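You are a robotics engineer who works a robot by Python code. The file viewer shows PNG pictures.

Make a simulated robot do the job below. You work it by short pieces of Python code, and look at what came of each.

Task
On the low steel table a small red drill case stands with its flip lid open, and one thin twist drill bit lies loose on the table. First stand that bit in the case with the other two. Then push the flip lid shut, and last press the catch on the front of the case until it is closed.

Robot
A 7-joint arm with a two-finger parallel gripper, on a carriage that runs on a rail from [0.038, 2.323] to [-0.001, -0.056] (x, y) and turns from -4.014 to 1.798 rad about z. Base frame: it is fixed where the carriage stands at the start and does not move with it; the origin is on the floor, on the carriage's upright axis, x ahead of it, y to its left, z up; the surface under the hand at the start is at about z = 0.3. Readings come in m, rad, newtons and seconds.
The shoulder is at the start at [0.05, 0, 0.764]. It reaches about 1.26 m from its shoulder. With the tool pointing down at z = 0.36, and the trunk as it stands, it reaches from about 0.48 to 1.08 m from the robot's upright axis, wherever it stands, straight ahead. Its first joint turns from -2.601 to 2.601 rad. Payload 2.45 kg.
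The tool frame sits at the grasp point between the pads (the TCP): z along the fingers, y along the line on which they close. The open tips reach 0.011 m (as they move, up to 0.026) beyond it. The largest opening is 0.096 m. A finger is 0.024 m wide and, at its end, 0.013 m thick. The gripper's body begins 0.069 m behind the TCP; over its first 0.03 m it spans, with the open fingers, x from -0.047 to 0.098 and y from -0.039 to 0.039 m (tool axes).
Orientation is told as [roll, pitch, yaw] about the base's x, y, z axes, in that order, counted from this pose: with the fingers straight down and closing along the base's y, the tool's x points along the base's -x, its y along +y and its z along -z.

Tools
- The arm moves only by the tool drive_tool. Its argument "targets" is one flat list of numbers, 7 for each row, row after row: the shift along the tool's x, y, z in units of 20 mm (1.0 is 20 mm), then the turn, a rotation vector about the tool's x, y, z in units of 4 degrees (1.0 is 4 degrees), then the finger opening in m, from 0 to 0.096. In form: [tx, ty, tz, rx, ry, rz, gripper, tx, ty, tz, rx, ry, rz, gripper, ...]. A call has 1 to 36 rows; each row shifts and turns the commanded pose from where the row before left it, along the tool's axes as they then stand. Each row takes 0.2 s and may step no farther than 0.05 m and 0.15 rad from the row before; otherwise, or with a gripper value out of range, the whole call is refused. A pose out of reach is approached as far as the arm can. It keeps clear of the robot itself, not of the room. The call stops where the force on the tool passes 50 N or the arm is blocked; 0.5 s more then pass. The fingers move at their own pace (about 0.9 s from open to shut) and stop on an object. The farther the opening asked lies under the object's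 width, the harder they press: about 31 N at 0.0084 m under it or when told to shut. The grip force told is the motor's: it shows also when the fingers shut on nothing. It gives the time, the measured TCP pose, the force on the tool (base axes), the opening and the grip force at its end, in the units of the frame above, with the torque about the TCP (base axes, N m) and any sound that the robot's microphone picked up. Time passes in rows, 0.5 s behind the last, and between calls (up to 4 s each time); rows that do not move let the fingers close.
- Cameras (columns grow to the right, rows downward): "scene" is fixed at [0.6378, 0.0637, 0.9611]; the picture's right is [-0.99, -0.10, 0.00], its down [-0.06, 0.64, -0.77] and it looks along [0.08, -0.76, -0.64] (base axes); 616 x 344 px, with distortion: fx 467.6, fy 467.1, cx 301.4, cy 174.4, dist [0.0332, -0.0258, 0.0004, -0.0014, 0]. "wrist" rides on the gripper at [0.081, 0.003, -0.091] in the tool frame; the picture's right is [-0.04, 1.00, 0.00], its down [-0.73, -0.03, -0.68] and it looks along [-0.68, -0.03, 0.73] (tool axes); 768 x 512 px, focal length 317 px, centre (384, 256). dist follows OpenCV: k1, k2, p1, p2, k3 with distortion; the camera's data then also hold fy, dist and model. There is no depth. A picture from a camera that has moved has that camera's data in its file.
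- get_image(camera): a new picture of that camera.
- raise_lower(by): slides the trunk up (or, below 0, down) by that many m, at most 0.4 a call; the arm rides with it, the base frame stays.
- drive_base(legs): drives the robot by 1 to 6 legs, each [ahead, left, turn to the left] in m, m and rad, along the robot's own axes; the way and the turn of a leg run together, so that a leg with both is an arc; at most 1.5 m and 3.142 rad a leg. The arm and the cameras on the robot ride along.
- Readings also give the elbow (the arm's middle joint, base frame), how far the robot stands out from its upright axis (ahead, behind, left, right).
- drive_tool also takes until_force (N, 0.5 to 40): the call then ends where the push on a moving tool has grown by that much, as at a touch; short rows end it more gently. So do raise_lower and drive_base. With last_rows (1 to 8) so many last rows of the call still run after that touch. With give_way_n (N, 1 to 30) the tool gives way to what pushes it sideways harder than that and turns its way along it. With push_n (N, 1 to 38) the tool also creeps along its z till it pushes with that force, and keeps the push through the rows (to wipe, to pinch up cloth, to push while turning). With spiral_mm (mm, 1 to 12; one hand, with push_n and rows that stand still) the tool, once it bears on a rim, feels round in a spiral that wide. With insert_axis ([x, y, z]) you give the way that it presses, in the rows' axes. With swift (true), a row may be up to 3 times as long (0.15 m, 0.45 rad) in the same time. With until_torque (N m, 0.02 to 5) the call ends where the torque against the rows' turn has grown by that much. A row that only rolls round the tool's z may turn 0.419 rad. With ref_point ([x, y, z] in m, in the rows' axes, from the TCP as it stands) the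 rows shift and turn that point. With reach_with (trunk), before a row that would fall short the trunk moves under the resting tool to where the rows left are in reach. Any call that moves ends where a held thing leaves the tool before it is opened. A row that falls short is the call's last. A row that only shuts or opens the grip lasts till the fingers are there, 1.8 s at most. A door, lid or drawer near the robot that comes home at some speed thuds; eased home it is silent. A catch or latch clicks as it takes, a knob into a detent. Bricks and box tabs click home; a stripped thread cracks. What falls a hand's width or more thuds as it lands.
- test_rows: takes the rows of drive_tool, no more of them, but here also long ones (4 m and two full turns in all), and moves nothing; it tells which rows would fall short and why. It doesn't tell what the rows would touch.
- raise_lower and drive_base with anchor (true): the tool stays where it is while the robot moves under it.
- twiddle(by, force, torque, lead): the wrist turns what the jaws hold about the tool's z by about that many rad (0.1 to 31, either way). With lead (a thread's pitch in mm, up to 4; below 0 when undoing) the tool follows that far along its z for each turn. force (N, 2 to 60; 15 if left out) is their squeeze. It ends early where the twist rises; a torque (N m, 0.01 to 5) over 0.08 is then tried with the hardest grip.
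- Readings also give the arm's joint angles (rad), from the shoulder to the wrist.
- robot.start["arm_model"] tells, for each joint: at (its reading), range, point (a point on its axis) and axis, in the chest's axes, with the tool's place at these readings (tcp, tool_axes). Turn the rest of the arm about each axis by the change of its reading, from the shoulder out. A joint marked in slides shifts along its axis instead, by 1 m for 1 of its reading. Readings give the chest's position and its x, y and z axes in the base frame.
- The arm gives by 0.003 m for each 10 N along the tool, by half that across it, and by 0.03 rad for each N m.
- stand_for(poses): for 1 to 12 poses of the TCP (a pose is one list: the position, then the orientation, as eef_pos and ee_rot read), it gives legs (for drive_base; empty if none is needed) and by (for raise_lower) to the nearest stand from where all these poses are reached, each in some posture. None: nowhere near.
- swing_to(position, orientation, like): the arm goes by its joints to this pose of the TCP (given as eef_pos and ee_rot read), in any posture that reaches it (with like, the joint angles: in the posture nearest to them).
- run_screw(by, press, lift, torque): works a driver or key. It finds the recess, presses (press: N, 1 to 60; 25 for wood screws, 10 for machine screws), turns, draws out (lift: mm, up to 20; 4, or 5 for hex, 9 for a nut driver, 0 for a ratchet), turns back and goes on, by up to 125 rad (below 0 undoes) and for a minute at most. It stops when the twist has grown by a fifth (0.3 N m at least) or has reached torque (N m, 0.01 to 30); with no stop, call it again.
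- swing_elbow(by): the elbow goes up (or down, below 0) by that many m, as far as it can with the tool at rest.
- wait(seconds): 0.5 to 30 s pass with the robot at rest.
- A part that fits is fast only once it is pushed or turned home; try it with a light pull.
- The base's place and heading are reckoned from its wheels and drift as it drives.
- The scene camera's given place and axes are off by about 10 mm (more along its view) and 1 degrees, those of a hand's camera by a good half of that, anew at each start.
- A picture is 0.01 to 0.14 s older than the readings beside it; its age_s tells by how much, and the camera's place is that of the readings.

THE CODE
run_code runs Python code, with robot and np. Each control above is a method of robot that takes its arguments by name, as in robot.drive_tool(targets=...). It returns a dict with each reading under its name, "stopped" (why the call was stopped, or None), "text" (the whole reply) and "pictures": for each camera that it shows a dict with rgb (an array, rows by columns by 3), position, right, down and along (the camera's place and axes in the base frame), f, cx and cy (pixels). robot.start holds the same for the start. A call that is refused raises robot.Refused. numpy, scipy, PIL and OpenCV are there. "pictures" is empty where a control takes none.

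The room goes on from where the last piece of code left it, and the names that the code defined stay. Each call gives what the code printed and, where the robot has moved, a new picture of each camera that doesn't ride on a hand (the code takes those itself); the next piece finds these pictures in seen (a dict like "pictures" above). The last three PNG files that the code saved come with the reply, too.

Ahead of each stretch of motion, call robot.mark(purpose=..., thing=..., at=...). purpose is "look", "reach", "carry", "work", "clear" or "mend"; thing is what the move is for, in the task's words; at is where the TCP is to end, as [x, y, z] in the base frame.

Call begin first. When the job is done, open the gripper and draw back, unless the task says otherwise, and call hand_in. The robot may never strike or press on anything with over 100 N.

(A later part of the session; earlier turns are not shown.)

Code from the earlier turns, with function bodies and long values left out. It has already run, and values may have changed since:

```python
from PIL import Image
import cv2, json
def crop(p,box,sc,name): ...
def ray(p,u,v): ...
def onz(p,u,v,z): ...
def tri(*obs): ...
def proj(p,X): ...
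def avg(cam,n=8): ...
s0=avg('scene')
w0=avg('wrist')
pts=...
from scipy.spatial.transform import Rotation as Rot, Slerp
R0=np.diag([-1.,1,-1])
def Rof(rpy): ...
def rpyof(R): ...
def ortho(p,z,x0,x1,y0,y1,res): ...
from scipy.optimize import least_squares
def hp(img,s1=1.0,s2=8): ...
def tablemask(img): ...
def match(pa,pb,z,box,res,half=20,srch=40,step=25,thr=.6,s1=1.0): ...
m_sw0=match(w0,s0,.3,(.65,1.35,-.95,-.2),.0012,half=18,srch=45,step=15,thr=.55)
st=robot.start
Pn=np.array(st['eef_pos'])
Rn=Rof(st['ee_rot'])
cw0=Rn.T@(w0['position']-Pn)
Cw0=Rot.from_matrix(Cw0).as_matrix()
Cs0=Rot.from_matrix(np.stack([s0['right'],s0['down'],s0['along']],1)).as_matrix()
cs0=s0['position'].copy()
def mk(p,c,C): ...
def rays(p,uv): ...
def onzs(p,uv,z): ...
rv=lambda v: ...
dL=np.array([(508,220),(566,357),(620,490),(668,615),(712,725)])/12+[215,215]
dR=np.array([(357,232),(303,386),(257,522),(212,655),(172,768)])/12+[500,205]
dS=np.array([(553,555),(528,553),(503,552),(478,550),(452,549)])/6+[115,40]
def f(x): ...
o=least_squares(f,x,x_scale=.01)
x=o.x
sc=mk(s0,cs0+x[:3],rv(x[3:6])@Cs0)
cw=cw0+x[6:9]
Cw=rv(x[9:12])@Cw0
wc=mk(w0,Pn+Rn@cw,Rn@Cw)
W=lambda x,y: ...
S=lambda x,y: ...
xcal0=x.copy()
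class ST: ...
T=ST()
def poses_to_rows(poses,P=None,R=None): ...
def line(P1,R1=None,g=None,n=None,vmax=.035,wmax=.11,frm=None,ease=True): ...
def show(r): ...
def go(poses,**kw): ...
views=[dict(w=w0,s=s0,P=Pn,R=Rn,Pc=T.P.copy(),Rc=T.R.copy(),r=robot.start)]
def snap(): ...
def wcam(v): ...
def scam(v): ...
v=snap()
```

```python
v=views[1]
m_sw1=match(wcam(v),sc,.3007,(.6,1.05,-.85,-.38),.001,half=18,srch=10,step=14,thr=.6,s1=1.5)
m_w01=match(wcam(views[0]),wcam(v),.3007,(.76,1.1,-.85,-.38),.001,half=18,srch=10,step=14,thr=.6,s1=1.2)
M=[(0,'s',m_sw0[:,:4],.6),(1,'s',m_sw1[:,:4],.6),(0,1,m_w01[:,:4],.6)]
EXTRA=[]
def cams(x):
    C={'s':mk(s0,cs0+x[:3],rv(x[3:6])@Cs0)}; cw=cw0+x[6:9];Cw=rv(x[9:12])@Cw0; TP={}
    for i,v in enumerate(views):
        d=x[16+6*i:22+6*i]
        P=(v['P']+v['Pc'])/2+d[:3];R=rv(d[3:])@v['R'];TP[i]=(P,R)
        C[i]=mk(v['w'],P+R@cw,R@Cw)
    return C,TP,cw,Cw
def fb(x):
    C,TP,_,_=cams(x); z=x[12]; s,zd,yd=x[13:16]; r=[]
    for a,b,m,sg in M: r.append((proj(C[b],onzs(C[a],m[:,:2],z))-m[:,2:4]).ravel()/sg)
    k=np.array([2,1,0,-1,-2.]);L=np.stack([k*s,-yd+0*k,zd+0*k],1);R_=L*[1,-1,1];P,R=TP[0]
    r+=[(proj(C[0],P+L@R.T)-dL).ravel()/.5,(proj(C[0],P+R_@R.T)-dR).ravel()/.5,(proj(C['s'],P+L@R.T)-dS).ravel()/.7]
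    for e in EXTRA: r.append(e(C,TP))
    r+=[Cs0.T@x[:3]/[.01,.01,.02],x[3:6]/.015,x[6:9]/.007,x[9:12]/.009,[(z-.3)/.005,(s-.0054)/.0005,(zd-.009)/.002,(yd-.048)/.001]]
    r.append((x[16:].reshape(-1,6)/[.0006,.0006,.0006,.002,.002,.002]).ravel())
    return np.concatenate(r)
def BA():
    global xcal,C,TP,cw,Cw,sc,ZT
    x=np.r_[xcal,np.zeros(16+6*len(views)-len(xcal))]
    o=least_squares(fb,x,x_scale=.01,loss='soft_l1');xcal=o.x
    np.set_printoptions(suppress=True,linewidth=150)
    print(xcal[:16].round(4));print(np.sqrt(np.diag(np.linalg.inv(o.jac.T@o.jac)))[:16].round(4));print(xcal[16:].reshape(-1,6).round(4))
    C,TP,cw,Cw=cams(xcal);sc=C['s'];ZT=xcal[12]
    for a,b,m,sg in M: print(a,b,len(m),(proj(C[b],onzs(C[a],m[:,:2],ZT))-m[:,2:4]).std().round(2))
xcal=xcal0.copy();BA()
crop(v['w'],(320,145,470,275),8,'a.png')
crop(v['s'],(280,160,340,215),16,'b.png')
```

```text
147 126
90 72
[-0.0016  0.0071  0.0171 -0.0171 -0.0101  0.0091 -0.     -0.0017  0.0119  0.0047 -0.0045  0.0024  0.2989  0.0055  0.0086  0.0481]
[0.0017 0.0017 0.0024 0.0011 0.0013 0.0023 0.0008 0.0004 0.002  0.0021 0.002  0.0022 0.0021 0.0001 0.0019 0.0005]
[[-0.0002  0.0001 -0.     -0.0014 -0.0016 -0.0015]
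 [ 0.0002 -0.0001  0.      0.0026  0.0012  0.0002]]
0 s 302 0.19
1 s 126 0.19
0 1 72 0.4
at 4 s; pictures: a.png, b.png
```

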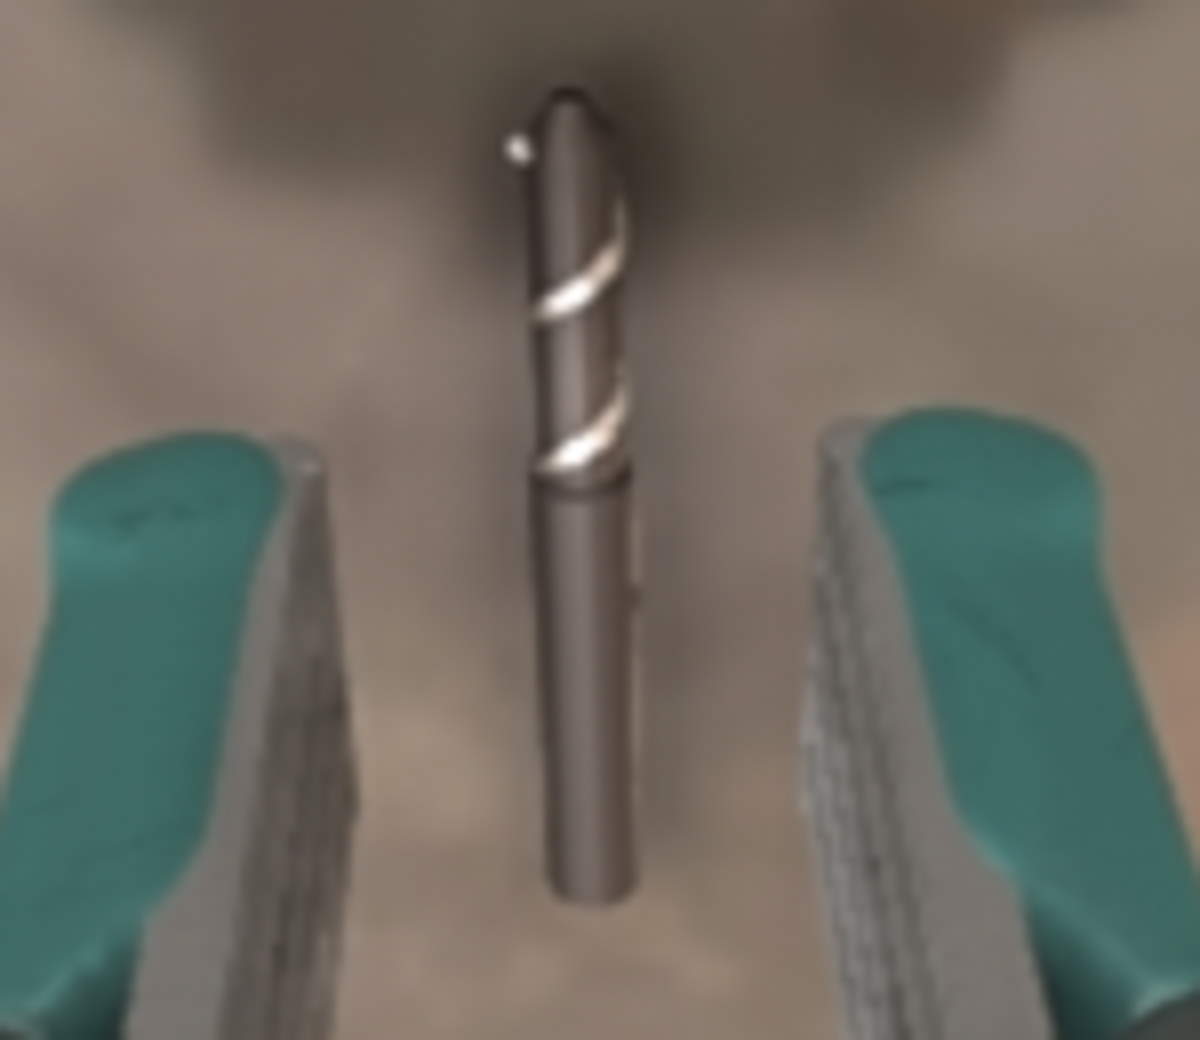

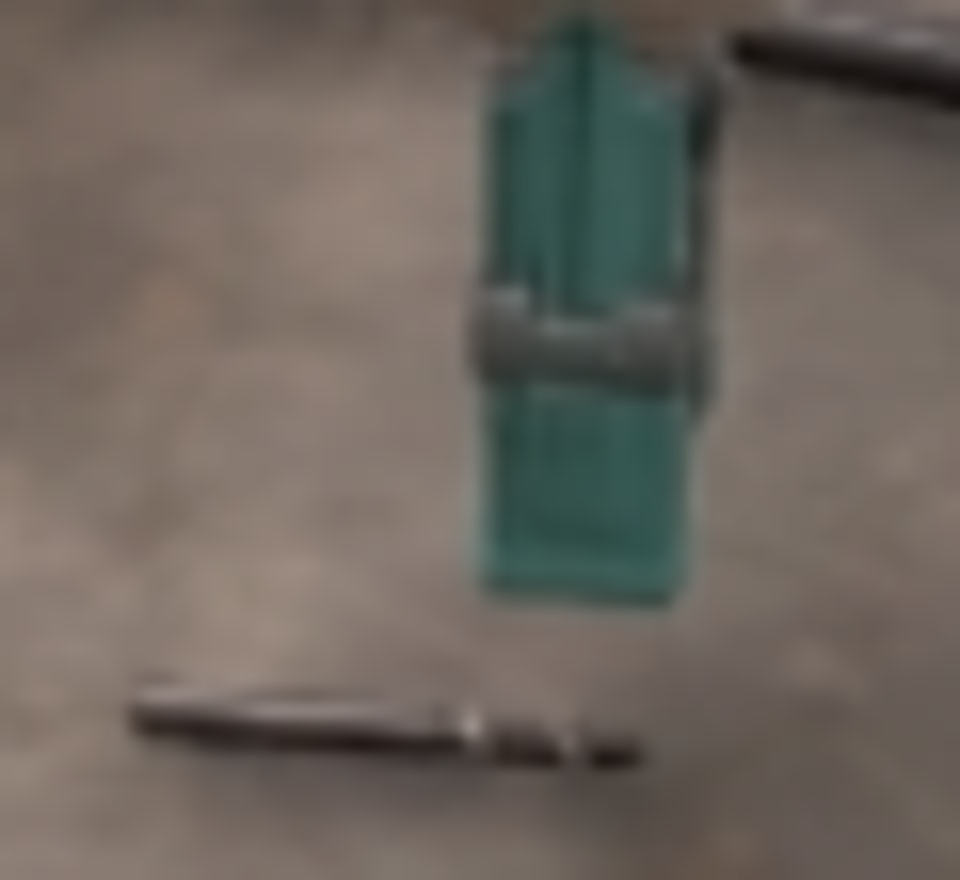

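```python
U=lambda l:np.array(l)/8+[320,145]
B=onzs(C[1],U([(567,86),(582,490),(593,885),(530,520),(635,520),(546,870),(639,870),(593,908)]),ZT+.0035);print(B.round(4))
def toolcam(): return mk(w0,cw,Cw)
def ony(p,uv,y):
    d=rays(p,uv);return p['position']+d*((y-p['position'][1])/d[:,1])[:,None]
def onx(p,uv,x):
    d=rays(p,uv);return p['position']+d*((x-p['position'][0])/d[:,0])[:,None]
tc=toolcam()
print('dots now',onx(tc,U([(312,465),(835,450)]),.011).round(4),'open',onx(tc,[dL[0],dR[0]],.011).round(4))
print('tip now',onx(tc,U([(215,430),(945,407),(50,520),(1100,500)]),.012).round(4),'open',onx(tc,[(215+340/12,215+122/12),(500+550/12,205+133/12)],.012).round(4))
print('knuckle',onx(tc,np.array([(561,590),(1018,580),(610,575),(965,568)])/2,.014).round(4))
W=lambda x,y:(C[0],310+x/8,5+y/8)
S=lambda x,y:(sc,175+x/12,245+y/12)
for k,(a,b) in pts.items(): print(k,tri(W(*a),S(*b)))
def Rh(head,pitch=0):
    h,p=np.radians(head),np.radians(pitch)
    z=np.array([np.cos(h)*np.cos(p),np.sin(h)*np.cos(p),-np.sin(p)]);x=np.array([np.cos(h)*np.sin(p),np.sin(h)*np.sin(p),np.cos(p)])
    return np.stack([x,np.cross(z,x),z],1)
for head in(14,-30,-45,-55,-76):
    R=Rh(head);P=np.array([.822,-.408,.43])-.023*R[:,2]
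    t=robot.test_rows(targets=poses_to_rows([(P+[0,0,.02],R,0),(P-[0,0,.05],R,0)]));print(head,t['text'])
crop(v['w'],(640,270,768,470),6,'a.png')
```

```text
[[ 0.68   -0.6563  0.3024]
 [ 0.7106 -0.6568  0.3024]
 [ 0.7494 -0.6578  0.3024]
 [ 0.713  -0.6607  0.3024]
 [ 0.7135 -0.6531  0.3024]
 [ 0.7475 -0.6616  0.3024]
 [ 0.748  -0.654   0.3024]
 [ 0.752  -0.6579  0.3024]]
dots now [[ 0.011  -0.0126  0.0258]
 [ 0.011   0.0131  0.0255]] open [[ 0.011  -0.0481  0.0087]
 [ 0.011   0.0483  0.0089]]
tip now [[ 0.012  -0.0174  0.0277]
 [ 0.012   0.0186  0.0275]
 [ 0.012  -0.0247  0.0204]
 [ 0.012   0.0248  0.0191]] open [[ 0.012  -0.0542  0.0125]
 [ 0.012   0.0546  0.012 ]]
knuckle [[ 0.014  -0.031  -0.0231]
 [ 0.014   0.0315 -0.0233]
 [ 0.014  -0.0246 -0.0205]
 [ 0.014   0.025  -0.0209]]
f- (array([ 0.8182, -0.4464,  0.359 ]), [0.0007, 0.0007])
f+ (array([ 0.8026, -0.3817,  0.3568]), [0.0003, 0.0003])
b+ (array([ 0.833 , -0.374 ,  0.3579]), [0.0008, 0.0008])
b- (array([ 0.8498, -0.4408,  0.3564]), [0.0002, 0.0002])
mid (array([ 0.8224, -0.4089,  0.3575]), [0.001, 0.001])
small (array([ 0.818 , -0.3926,  0.3585]), [0.001, 0.001])
bigtip (array([ 0.83  , -0.4282,  0.373 ]), [0.0003, 0.0003])
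smalltip (array([ 0.8216, -0.3941,  0.3674]), [0.0008, 0.0008])
catch- (array([ 0.7905, -0.4276,  0.3478]), [0.0001, 0.0001])
catch+ (array([ 0.7868, -0.4126,  0.3493]), [0.0001, 0.0001])
lidf- (array([ 0.8594, -0.4359,  0.3866]), [0.0004, 0.0004])
lidf+ (array([ 0.8431, -0.3717,  0.3898]), [0.0004, 0.0004])
lidt- (array([ 0.892 , -0.4283,  0.3746]), [0.0001, 0.0001])
lidt+ (array([ 0.8749, -0.3641,  0.377 ]), [0.0002, 0.0002])
hinge+ (array([ 0.835 , -0.3838,  0.36  ]), [0.0002, 0.0002])
cb+ (array([ 0.8066, -0.4076,  0.3422]), [0.0005, 0.0005])
14 every row is in reach
-30 would fall short: row 1, 2 (row 1: joint 5 at its end (1 is at the shoulder); short by 0.003 m and 0.07 rad; the last pose is in reach with the trunk moved by -0.05 m; with reach_with the robot looks for a place from which the rows are in reach)
-45 every row is in reach
-55 every row is in reach
-76 every row is in reach
at 4 s; pictures: scene, a.png
```

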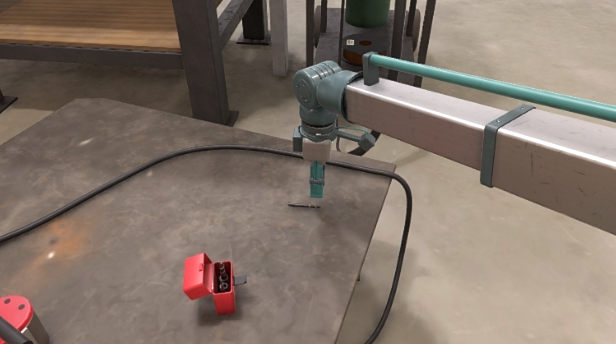

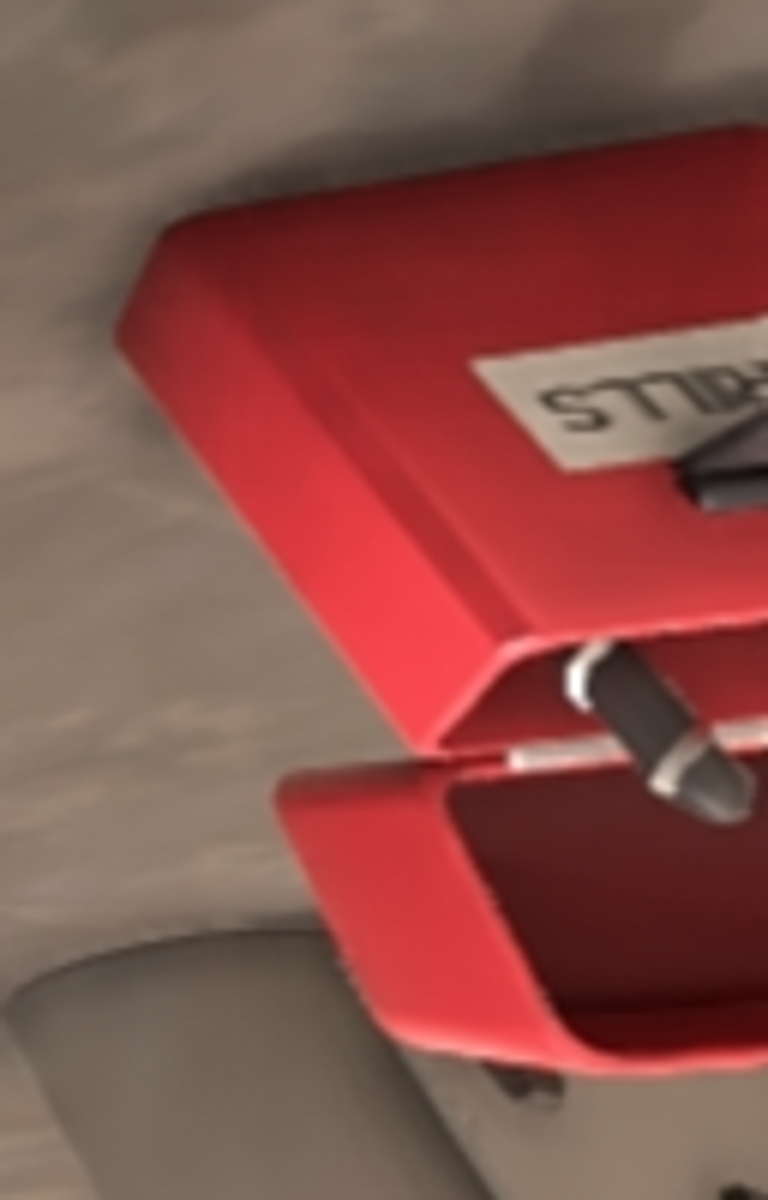

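```python
print('mid',tri(W(402,435),S(585,492)),'big',tri(W(272,477),S(583,398)))
robot.mark(purpose='reach',thing='loose drill bit',at=[.6845,-.6564,.326])
a=line([.6845,-.6564,.330],g=.018,n=9,ease=False)
b=line([.6845,-.6564,.321],n=10,frm=a[-1],ease=False)
r=go(a+b,until_force=3)
v=snap();crop(v['w'],(300,150,490,350),5,'a.png');crop(v['s'],(280,170,340,225),14,'b.png')
```

```text
mid (array([ 0.8261, -0.4109,  0.334 ]), [0.0002, 0.0002]) big (array([ 0.831 , -0.4291,  0.3313]), [0.0003, 0.0003])
clock: 8.0
eef_pos: [0.6833, -0.6565, 0.3257]
ee_rot: [0.0, 0.0, -0.022]
ft_force: [0.4, 0.5, 0.2]
torque: [0.0, 0.0, 0.0]
opening: 0.0185
gripper_force: 0.0
joint angles: [0.803, 1.333, 0.25, 0.23, 0.0, -1.333, -0.78]
elbow: [0.6176, -0.5863, 0.5653]
joints allow a turn about the tool's z of: [3.665, -2.094]
trunk travel left (down, up): [-0.269, 0.441]
robot x, y, heading: [-0.0004, -0.0023, -0.002]
stands out: [0.736, 0.219, 2.535, 0.709]
chest position: [-0.0005, 0.0009, 0.7635]
chest axes: [[1.0, 0.0, 0.0], [0.0, 1.0, 0.0], [0.0, 0.0, 1.0]]
stopped in row 16: the force on the tool changed by as much as was asked; the commanded pose now lies on the row's line, as far along as the tool got
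cmd [ 0.6845 -0.6564  0.321 ] [ 0.     0.    -0.022]
view 2
at 8 s; pictures: scene, a.png, b.png
```

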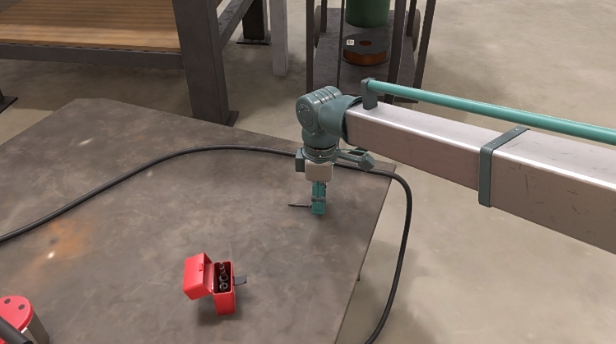

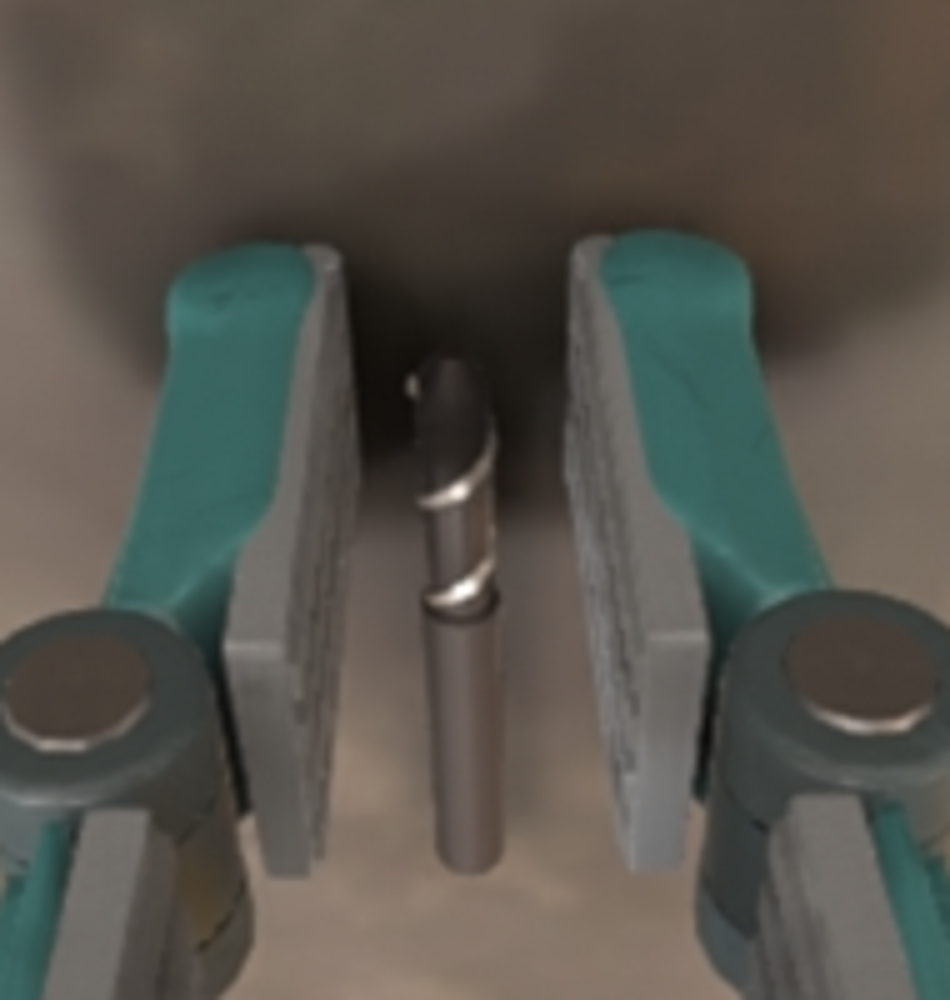

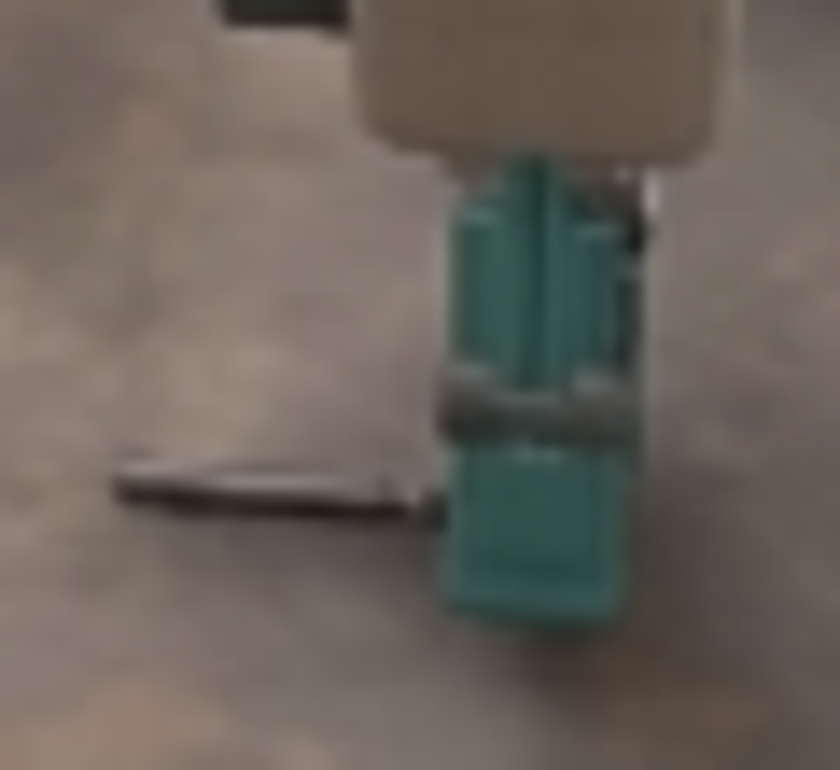

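```python
T.P=np.array([.6845,-.6564,.3257]);T.R=Rof([0,0,-.022]);views[2]['Pc']=T.P.copy()
robot.mark(purpose='reach',thing='loose drill bit',at=[.6845,-.6564,.3257])
r=go([(T.P,T.R,0.)]*2)
v=snap();crop(v['w'],(300,150,490,350),5,'a.png');crop(v['s'],(280,170,340,225),14,'b.png')
```

```text
clock: 9.2
eef_pos: [0.6833, -0.6564, 0.3257]
ee_rot: [0.0, 0.0, -0.022]
ft_force: [-0.3, 0.0, -0.6]
mean force: [-0.1, 0.15, 0.32]
torque: [0.01, -0.01, 0.01]
opening: 0.0063
gripper_force: 30.6
joint angles: [0.803, 1.333, 0.25, 0.23, 0.0, -1.333, -0.78]
elbow: [0.6176, -0.5863, 0.5653]
joints allow a turn about the tool's z of: [3.665, -2.094]
trunk travel left (down, up): [-0.269, 0.441]
robot x, y, heading: [-0.0004, -0.0023, -0.002]
stands out: [0.736, 0.219, 2.535, 0.709]
chest position: [-0.0005, 0.0009, 0.7636]
chest axes: [[1.0, 0.0, 0.0], [0.0, 1.0, 0.0], [0.0, 0.0, 1.0]]
cmd [ 0.6845 -0.6564  0.3257] [ 0.     0.    -0.022]
view 3
at 9 s; pictures: scene, a.png, b.png
```

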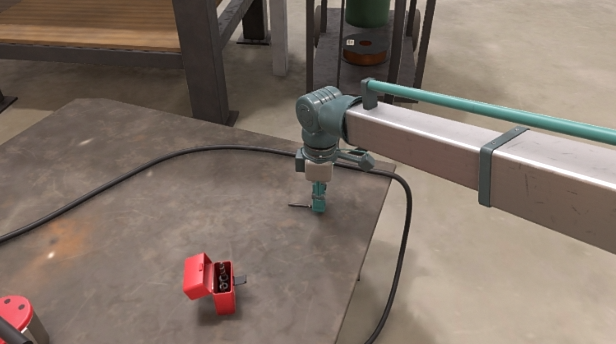

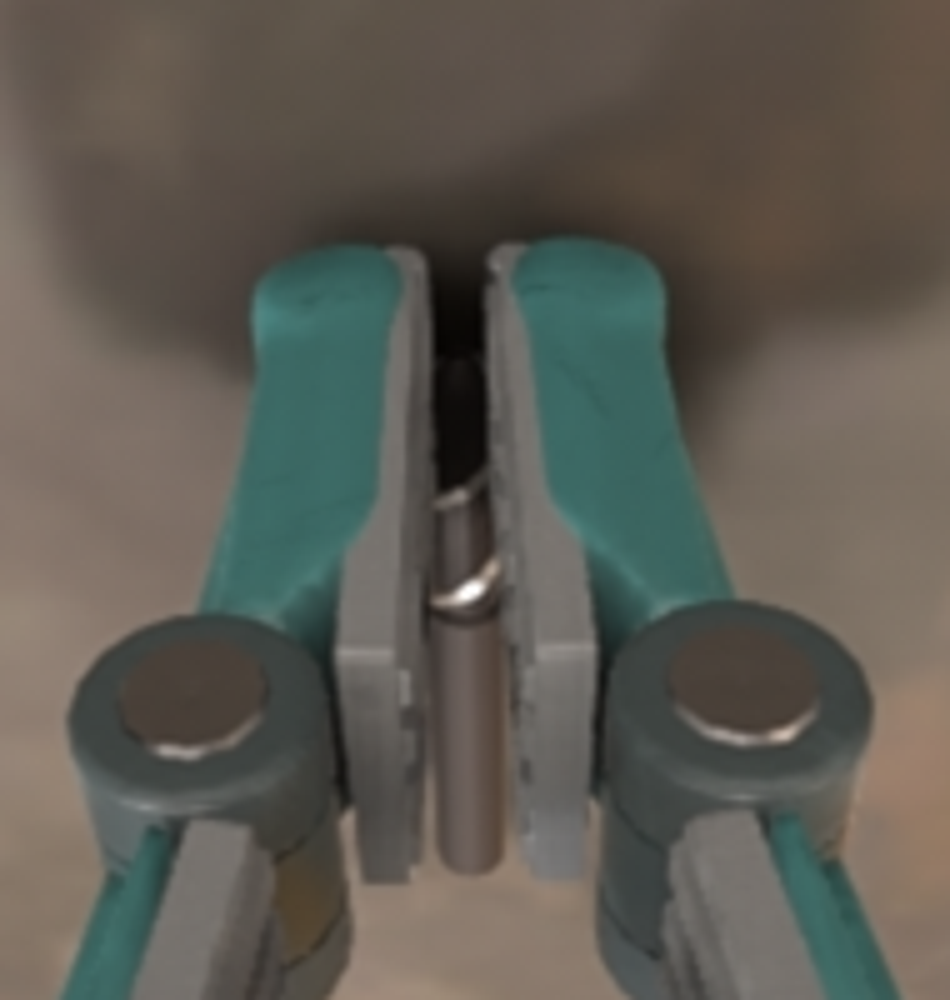

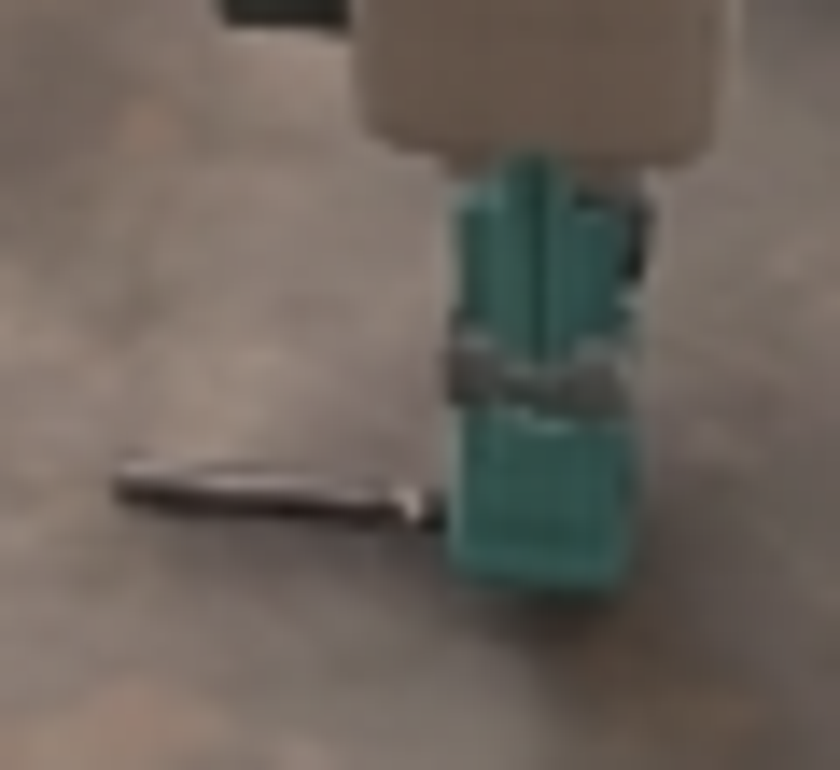

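```python
am=robot.start['arm_model']; CH=np.array([0,0,.7636])
def FK(q,ch=CH):
    R=np.eye(3);t=np.zeros(3)
    for i in range(7):
        a=np.array(am['axis'][i]);a=a/np.linalg.norm(a);p=np.array(am['point'][i]);d=q[i]-am['at'][i]
        if am['slides'][i]: Ri=np.eye(3);ti=a*d
        else: Ri=rv(a*d);ti=p-Ri@p
        t=R@ti+t;R=R@Ri
    return R@np.array(am['tcp'])+t+ch,R@np.array(am['tool_axes']).T
def IKpath(poses,q=None):
    q=np.array(T.last['joint angles']) if q is None else q;out=[]
    for P,R,g in poses:
        def e(x):
            p,r=FK(x);return np.r_[p-P,Rot.from_matrix(r@R.T).as_rotvec(),1e-4*(x-q)]
        q=least_squares(e,q).x;out.append(q)
    return np.array(out)
SOCK=np.array([.8261,-.4109,.334]); BITEND=np.array([-.066,0,.0228])
Rin=Rh(-48); Ph=np.r_[SOCK[:2],.380]-Rin@BITEND
def bez(ctrl,t):
    c=[np.array(k,float) for k in ctrl]
    while len(c)>1: c=[a+(b-a)*t for a,b in zip(c,c[1:])]
    return c[0]
sm=lambda t:(lambda u:u*u*(3-2*u))(np.clip(t,0,1))
def trap(t,a=.2):
    t=np.clip(t,0,1);vm=1/(1-a)
    return np.where(t<a,vm*t*t/(2*a),np.where(t>1-a,1-vm*(1-t)**2/(2*a),vm*(t-a/2)))
n=32;w=Rot.from_matrix(T.R.T@Rin).as_rotvec();print(np.linalg.norm(w))
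carry=[(bez([T.P,T.P+[0,0,.16],Ph+[0,0,.09],Ph],sm(t)),T.R@rv(w*trap((t-.1)/.8)),0.) for t in np.arange(1,n+1)/n]
Q=IKpath(carry)
for (P,R,g),q in zip(carry,Q): print(P.round(3),(P+R@BITEND).round(3),(P+R@[0,0,-.2166]).round(3),q.round(2))
print(robot.test_rows(targets=poses_to_rows(carry+[(Ph-[0,0,.07],Rin,0)]))['text'])
print(IKpath([(Ph-[0,0,.07],Rin,0)],Q[-1]))
```

```text
2.5729975576586024
[ 0.685 -0.656  0.327] [ 0.75  -0.658  0.304] [ 0.685 -0.656  0.544] [ 0.8   1.33  0.25  0.23  0.   -1.33 -0.78]
[ 0.685 -0.656  0.331] [ 0.751 -0.658  0.308] [ 0.685 -0.656  0.548] [ 0.8   1.34  0.25  0.23  0.   -1.34 -0.78]
[ 0.685 -0.656  0.337] [ 0.751 -0.657  0.315] [ 0.685 -0.656  0.554] [ 0.8   1.35  0.25  0.23  0.   -1.35 -0.78]
[ 0.685 -0.655  0.346] [ 0.751 -0.656  0.323] [ 0.686 -0.654  0.562] [ 0.8   1.35  0.25  0.23 -0.01 -1.35 -0.78]
[ 0.686 -0.653  0.356] [ 0.752 -0.653  0.332] [ 0.689 -0.647  0.572] [ 0.79  1.36  0.24  0.22 -0.03 -1.35 -0.79]
[ 0.688 -0.65   0.367] [ 0.753 -0.649  0.342] [ 0.693 -0.636  0.583] [ 0.78  1.37  0.24  0.22 -0.07 -1.35 -0.81]
[ 0.69  -0.646  0.38 ] [ 0.754 -0.642  0.353] [ 0.7   -0.619  0.594] [ 0.76  1.38  0.24  0.22 -0.12 -1.34 -0.83]
[ 0.693 -0.639  0.393] [ 0.756 -0.633  0.364] [ 0.707 -0.597  0.604] [ 0.74  1.39  0.23  0.21 -0.2  -1.32 -0.86]
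[ 0.697 -0.631  0.406] [ 0.758 -0.622  0.374] [ 0.715 -0.57   0.613] [ 0.71  1.4   0.22  0.2  -0.28 -1.29 -0.9 ]
[ 0.702 -0.621  0.419] [ 0.761 -0.609  0.384] [ 0.722 -0.541  0.619] [ 0.68  1.41  0.22  0.2  -0.37 -1.26 -0.93]
[ 0.708 -0.608  0.432] [ 0.765 -0.595  0.393] [ 0.728 -0.51   0.624] [ 0.65  1.41  0.21  0.19 -0.46 -1.22 -0.96]
[ 0.714 -0.594  0.444] [ 0.769 -0.58   0.402] [ 0.733 -0.479  0.626] [ 0.61  1.41  0.2   0.18 -0.55 -1.19 -0.98]
[ 0.722 -0.578  0.455] [ 0.773 -0.563  0.41 ] [ 0.737 -0.447  0.626] [ 0.58  1.4   0.2   0.18 -0.64 -1.16 -1.  ]
[ 0.73  -0.561  0.464] [ 0.778 -0.546  0.416] [ 0.739 -0.415  0.623] [ 0.54  1.4   0.19  0.17 -0.73 -1.12 -1.02]
[ 0.739 -0.544  0.473] [ 0.784 -0.528  0.422] [ 0.741 -0.383  0.619] [ 0.51  1.39  0.18  0.16 -0.83 -1.09 -1.03]
[ 0.748 -0.525  0.48 ] [ 0.789 -0.511  0.425] [ 0.741 -0.354  0.612] [ 0.47  1.38  0.18  0.16 -0.92 -1.05 -1.04]
[ 0.757 -0.507  0.485] [ 0.795 -0.494  0.428] [ 0.74  -0.326  0.602] [ 0.44  1.36  0.17  0.15 -1.02 -1.01 -1.05]
[ 0.765 -0.489  0.488] [ 0.8   -0.477  0.429] [ 0.737 -0.3    0.591] [ 0.41  1.34  0.16  0.14 -1.12 -0.97 -1.05]
[ 0.773 -0.472  0.49 ] [ 0.805 -0.463  0.429] [ 0.732 -0.278  0.578] [ 0.39  1.32  0.16  0.14 -1.23 -0.93 -1.04]
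[ 0.781 -0.456  0.49 ] [ 0.81  -0.45   0.427] [ 0.727 -0.26   0.564] [ 0.37  1.3   0.16  0.14 -1.34 -0.89 -1.04]
[ 0.788 -0.442  0.489] [ 0.814 -0.439  0.424] [ 0.719 -0.245  0.548] [ 0.35  1.28  0.15  0.13 -1.46 -0.85 -1.02]
[ 0.794 -0.43   0.486] [ 0.817 -0.43   0.42 ] [ 0.71  -0.235  0.532] [ 0.34  1.25  0.15  0.13 -1.58 -0.8  -1.  ]
[ 0.799 -0.419  0.483] [ 0.819 -0.423  0.416] [ 0.701 -0.229  0.516] [ 0.34  1.23  0.15  0.13 -1.72 -0.76 -0.97]
[ 0.803 -0.411  0.478] [ 0.821 -0.419  0.411] [ 0.69  -0.227  0.5  ] [ 0.34  1.2   0.14  0.12 -1.86 -0.71 -0.93]
[ 0.806 -0.405  0.473] [ 0.823 -0.416  0.406] [ 0.681 -0.228  0.486] [ 0.35  1.18  0.14  0.12 -2.   -0.68 -0.88]
[ 0.808 -0.4    0.467] [ 0.824 -0.414  0.401] [ 0.674 -0.23   0.474] [ 0.35  1.16  0.14  0.12 -2.11 -0.65 -0.84]
[ 0.809 -0.397  0.462] [ 0.825 -0.413  0.396] [ 0.669 -0.232  0.465] [ 0.36  1.15  0.14  0.12 -2.2  -0.64 -0.8 ]
[ 0.81  -0.395  0.457] [ 0.825 -0.412  0.391] [ 0.666 -0.234  0.457] [ 0.36  1.14  0.14  0.12 -2.25 -0.64 -0.78]
[ 0.811 -0.394  0.452] [ 0.826 -0.411  0.386] [ 0.666 -0.233  0.452] [ 0.36  1.13  0.14  0.12 -2.26 -0.64 -0.77]
[ 0.811 -0.394  0.449] [ 0.826 -0.411  0.383] [ 0.666 -0.233  0.449] [ 0.36  1.13  0.14  0.12 -2.27 -0.64 -0.76]
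[ 0.811 -0.394  0.447] [ 0.826 -0.411  0.381] [ 0.666 -0.233  0.447] [ 0.36  1.12  0.15  0.13 -2.27 -0.64 -0.76]
[ 0.811 -0.394  0.446] [ 0.826 -0.411  0.38 ] [ 0.666 -0.233  0.446] [ 0.36  1.12  0.15  0.13 -2.27 -0.64 -0.76]
every row is in reach
[[ 0.36151209  1.03876216  0.16202446  0.14202446 -2.34783948 -0.69853652 -0.66165248]]
at 9 s; pictures: scene
```

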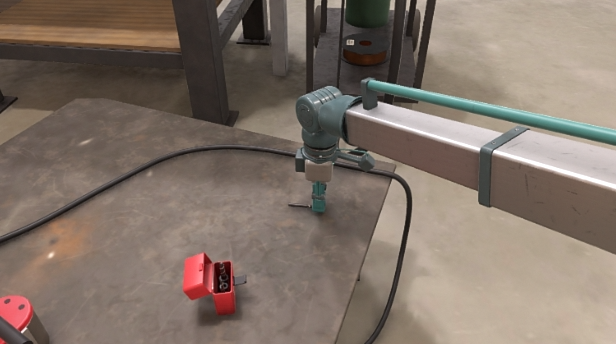

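```python
robot.mark(purpose='carry',thing='drill bit',at=[float(Ph[0]),float(Ph[1]),.383])
r=go(carry)
v=snap();Image.fromarray(v['w']['rgb']).resize((1536,1024),Image.BICUBIC).save('a.png');crop(v['s'],(170,200,330,344),7,'b.png')
```

```text
clock: 15.9
eef_pos: [0.8104, -0.3941, 0.447]
ee_rot: [-2.248, 1.57, 0.056]
ft_force: [0.0, -0.2, 0.0]
torque: [0.04, 0.01, -0.01]
opening: 0.0063
gripper_force: 30.2
joint angles: [0.361, 1.122, 0.143, 0.127, -2.272, -0.644, -0.757]
elbow: [0.5816, -0.2, 0.4872]
joints allow a turn about the tool's z of: [3.665, -2.269]
trunk travel left (down, up): [-0.269, 0.441]
robot x, y, heading: [-0.0004, -0.0023, -0.002]
stands out: [0.839, 0.219, 2.535, 0.423]
chest position: [-0.0005, 0.0009, 0.7636]
chest axes: [[1.0, 0.0, 0.0], [0.0, 1.0, 0.0], [0.0, 0.0, 1.0]]
code13:3: UserWarning: Gimbal lock detected. Setting third angle to zero since it is not possible to uniquely determine all angles.
  r=go(carry)
cmd [ 0.8108 -0.394   0.446 ] [-2.3038  1.5708  0.    ]
view 4
at 16 s; pictures: scene, a.png, b.png
```

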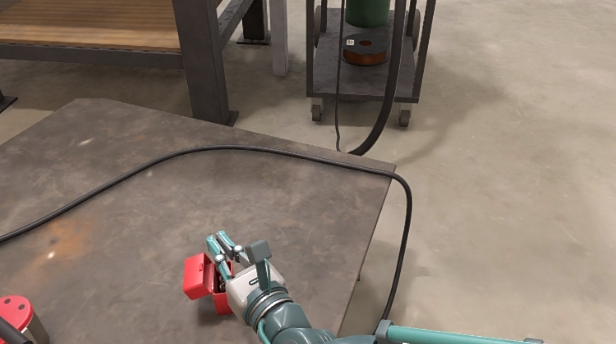

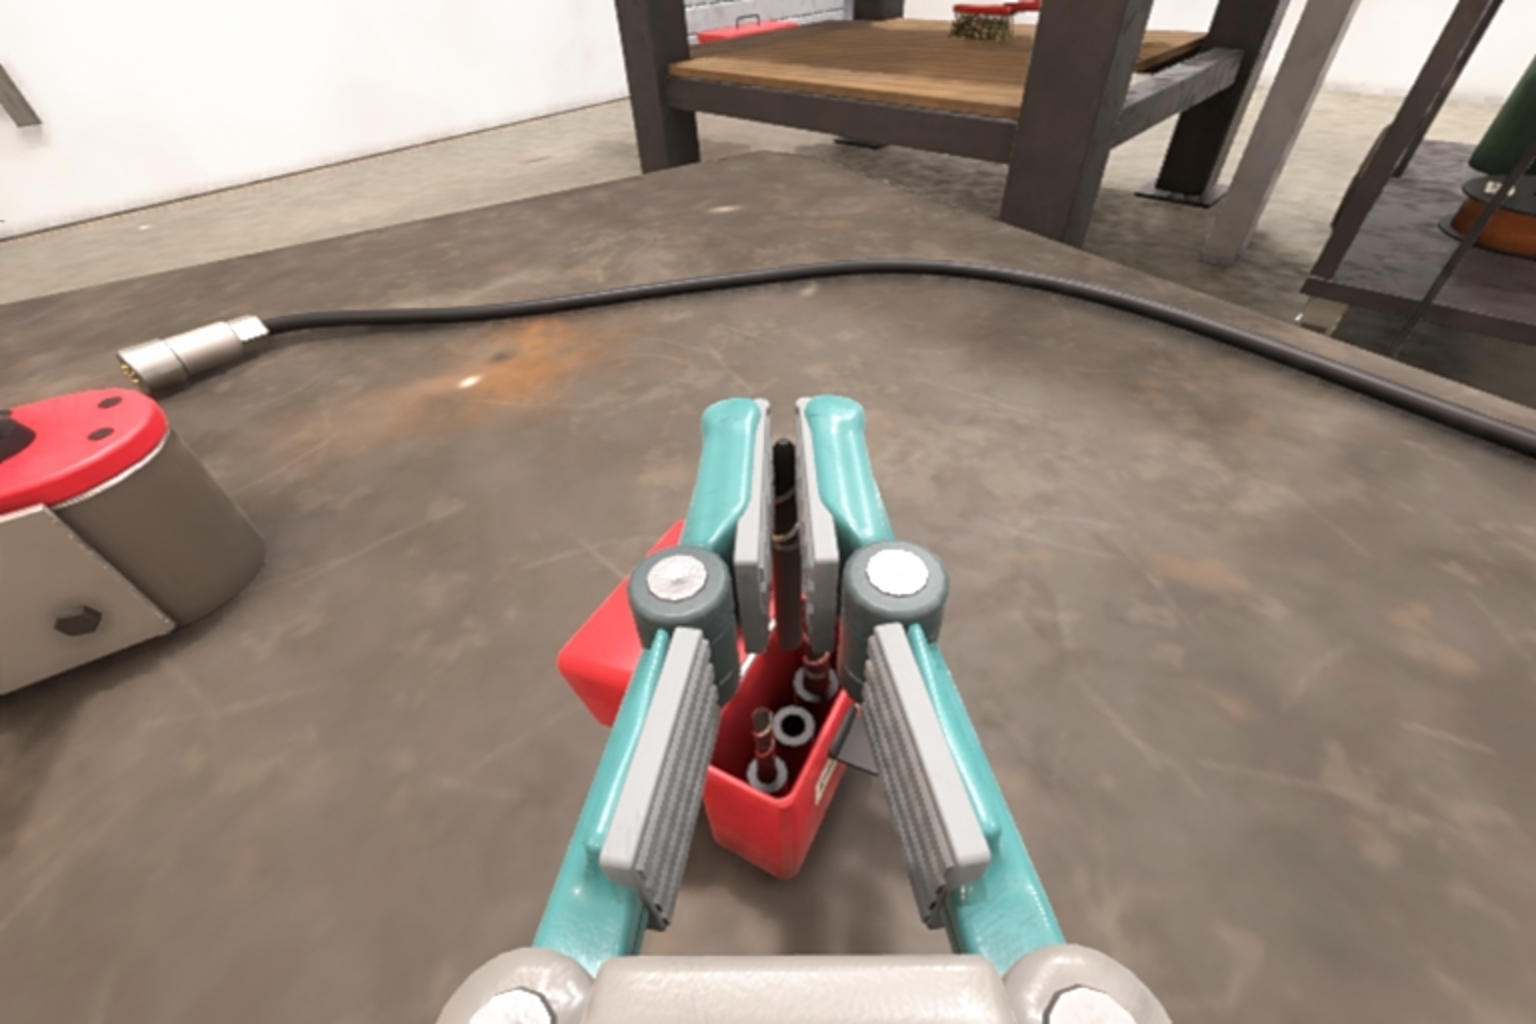

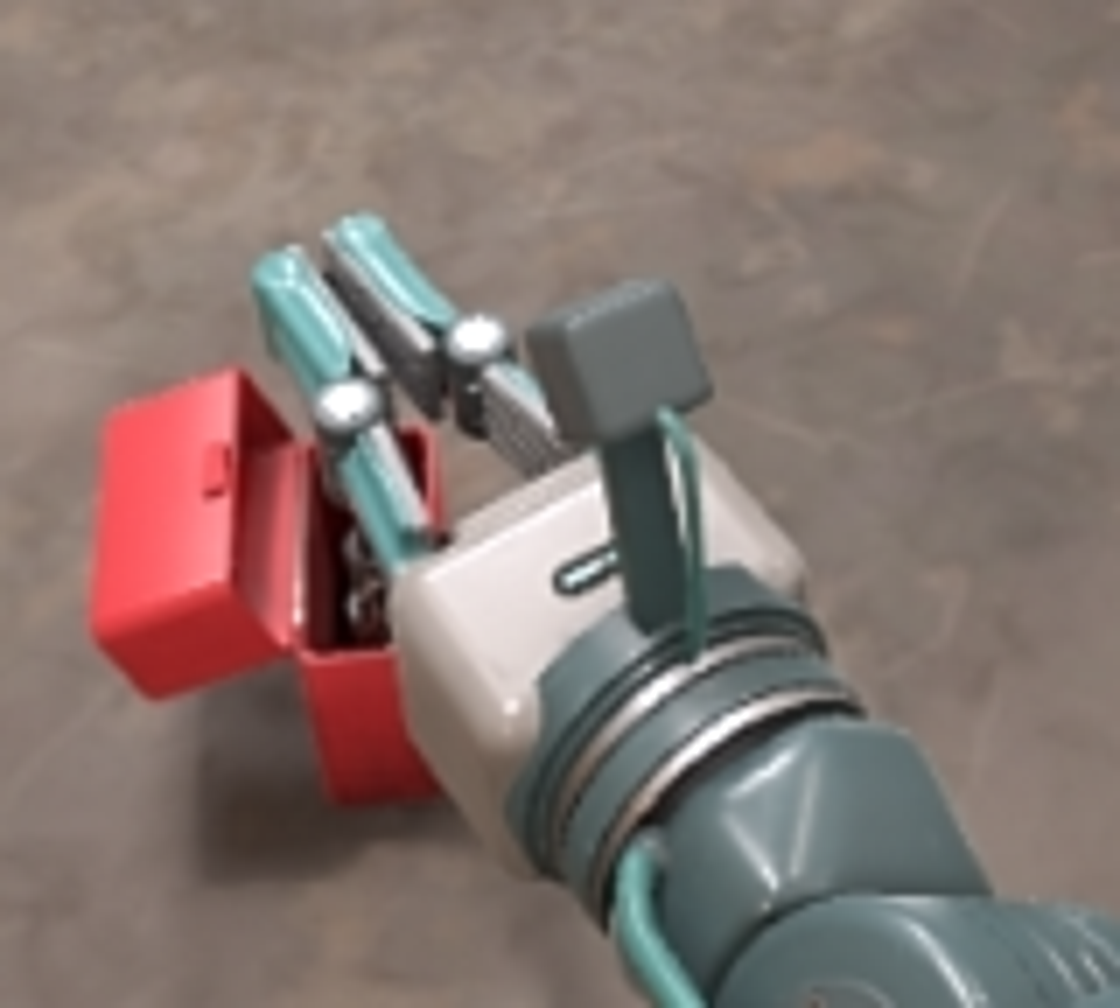

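```python
import warnings;warnings.filterwarnings('ignore')
v=views[4];w4=wcam(v)
m1=match(w4,sc,ZT,(.55,1.2,-.85,-.3),.001,half=18,srch=10,step=16,thr=.6,s1=1.5)
m2=match(C[0],w4,ZT,(.76,1.25,-.85,-.15),.001,half=18,srch=10,step=16,thr=.6,s1=1.3)
m3=match(C[1],w4,ZT,(.6,1.0,-.8,-.4),.001,half=18,srch=10,step=16,thr=.6,s1=1.3)
m4=match(wcam(views[2]),C[1],ZT,(.6,.95,-.8,-.42),.0006,half=22,srch=10,step=20,thr=.7,s1=1.3)
M+=[(4,'s',m1[:,:4],.6),(0,4,m2[:,:4],.6),(1,4,m3[:,:4],.6),(2,1,m4[:,:4],.6)]
BA()
crop(v['w'],(345,300,445,420),10,'a.png');crop(v['w'],(300,150,490,350),5,'b.png')
```

```text
449 416
435 421
67 52
291 282
[-0.0033  0.0069  0.0183 -0.0171 -0.0098  0.012   0.     -0.0022  0.0104  0.0021 -0.0038 -0.0008  0.2995  0.0055  0.0074  0.0482]
[0.0012 0.0014 0.0017 0.0009 0.0009 0.0015 0.0006 0.0002 0.0009 0.0012 0.0013 0.0013 0.0008 0.0001 0.0007 0.0004]
[[-0.0002  0.0001 -0.0005 -0.0039 -0.0014 -0.002 ]
 [ 0.0006 -0.0008 -0.0006  0.0002  0.0008  0.0004]
 [-0.     -0.      0.0007 -0.0001 -0.0008  0.0002]
 [-0.     -0.     -0.      0.     -0.      0.    ]
 [-0.0002  0.0005  0.0004 -0.0017 -0.0001 -0.0018]]
0 s 302 0.2
1 s 126 0.2
0 1 72 0.41
4 s 416 0.17
0 4 421 0.27
1 4 52 0.51
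2 1 282 0.28
at 16 s; pictures: a.png, b.png
```

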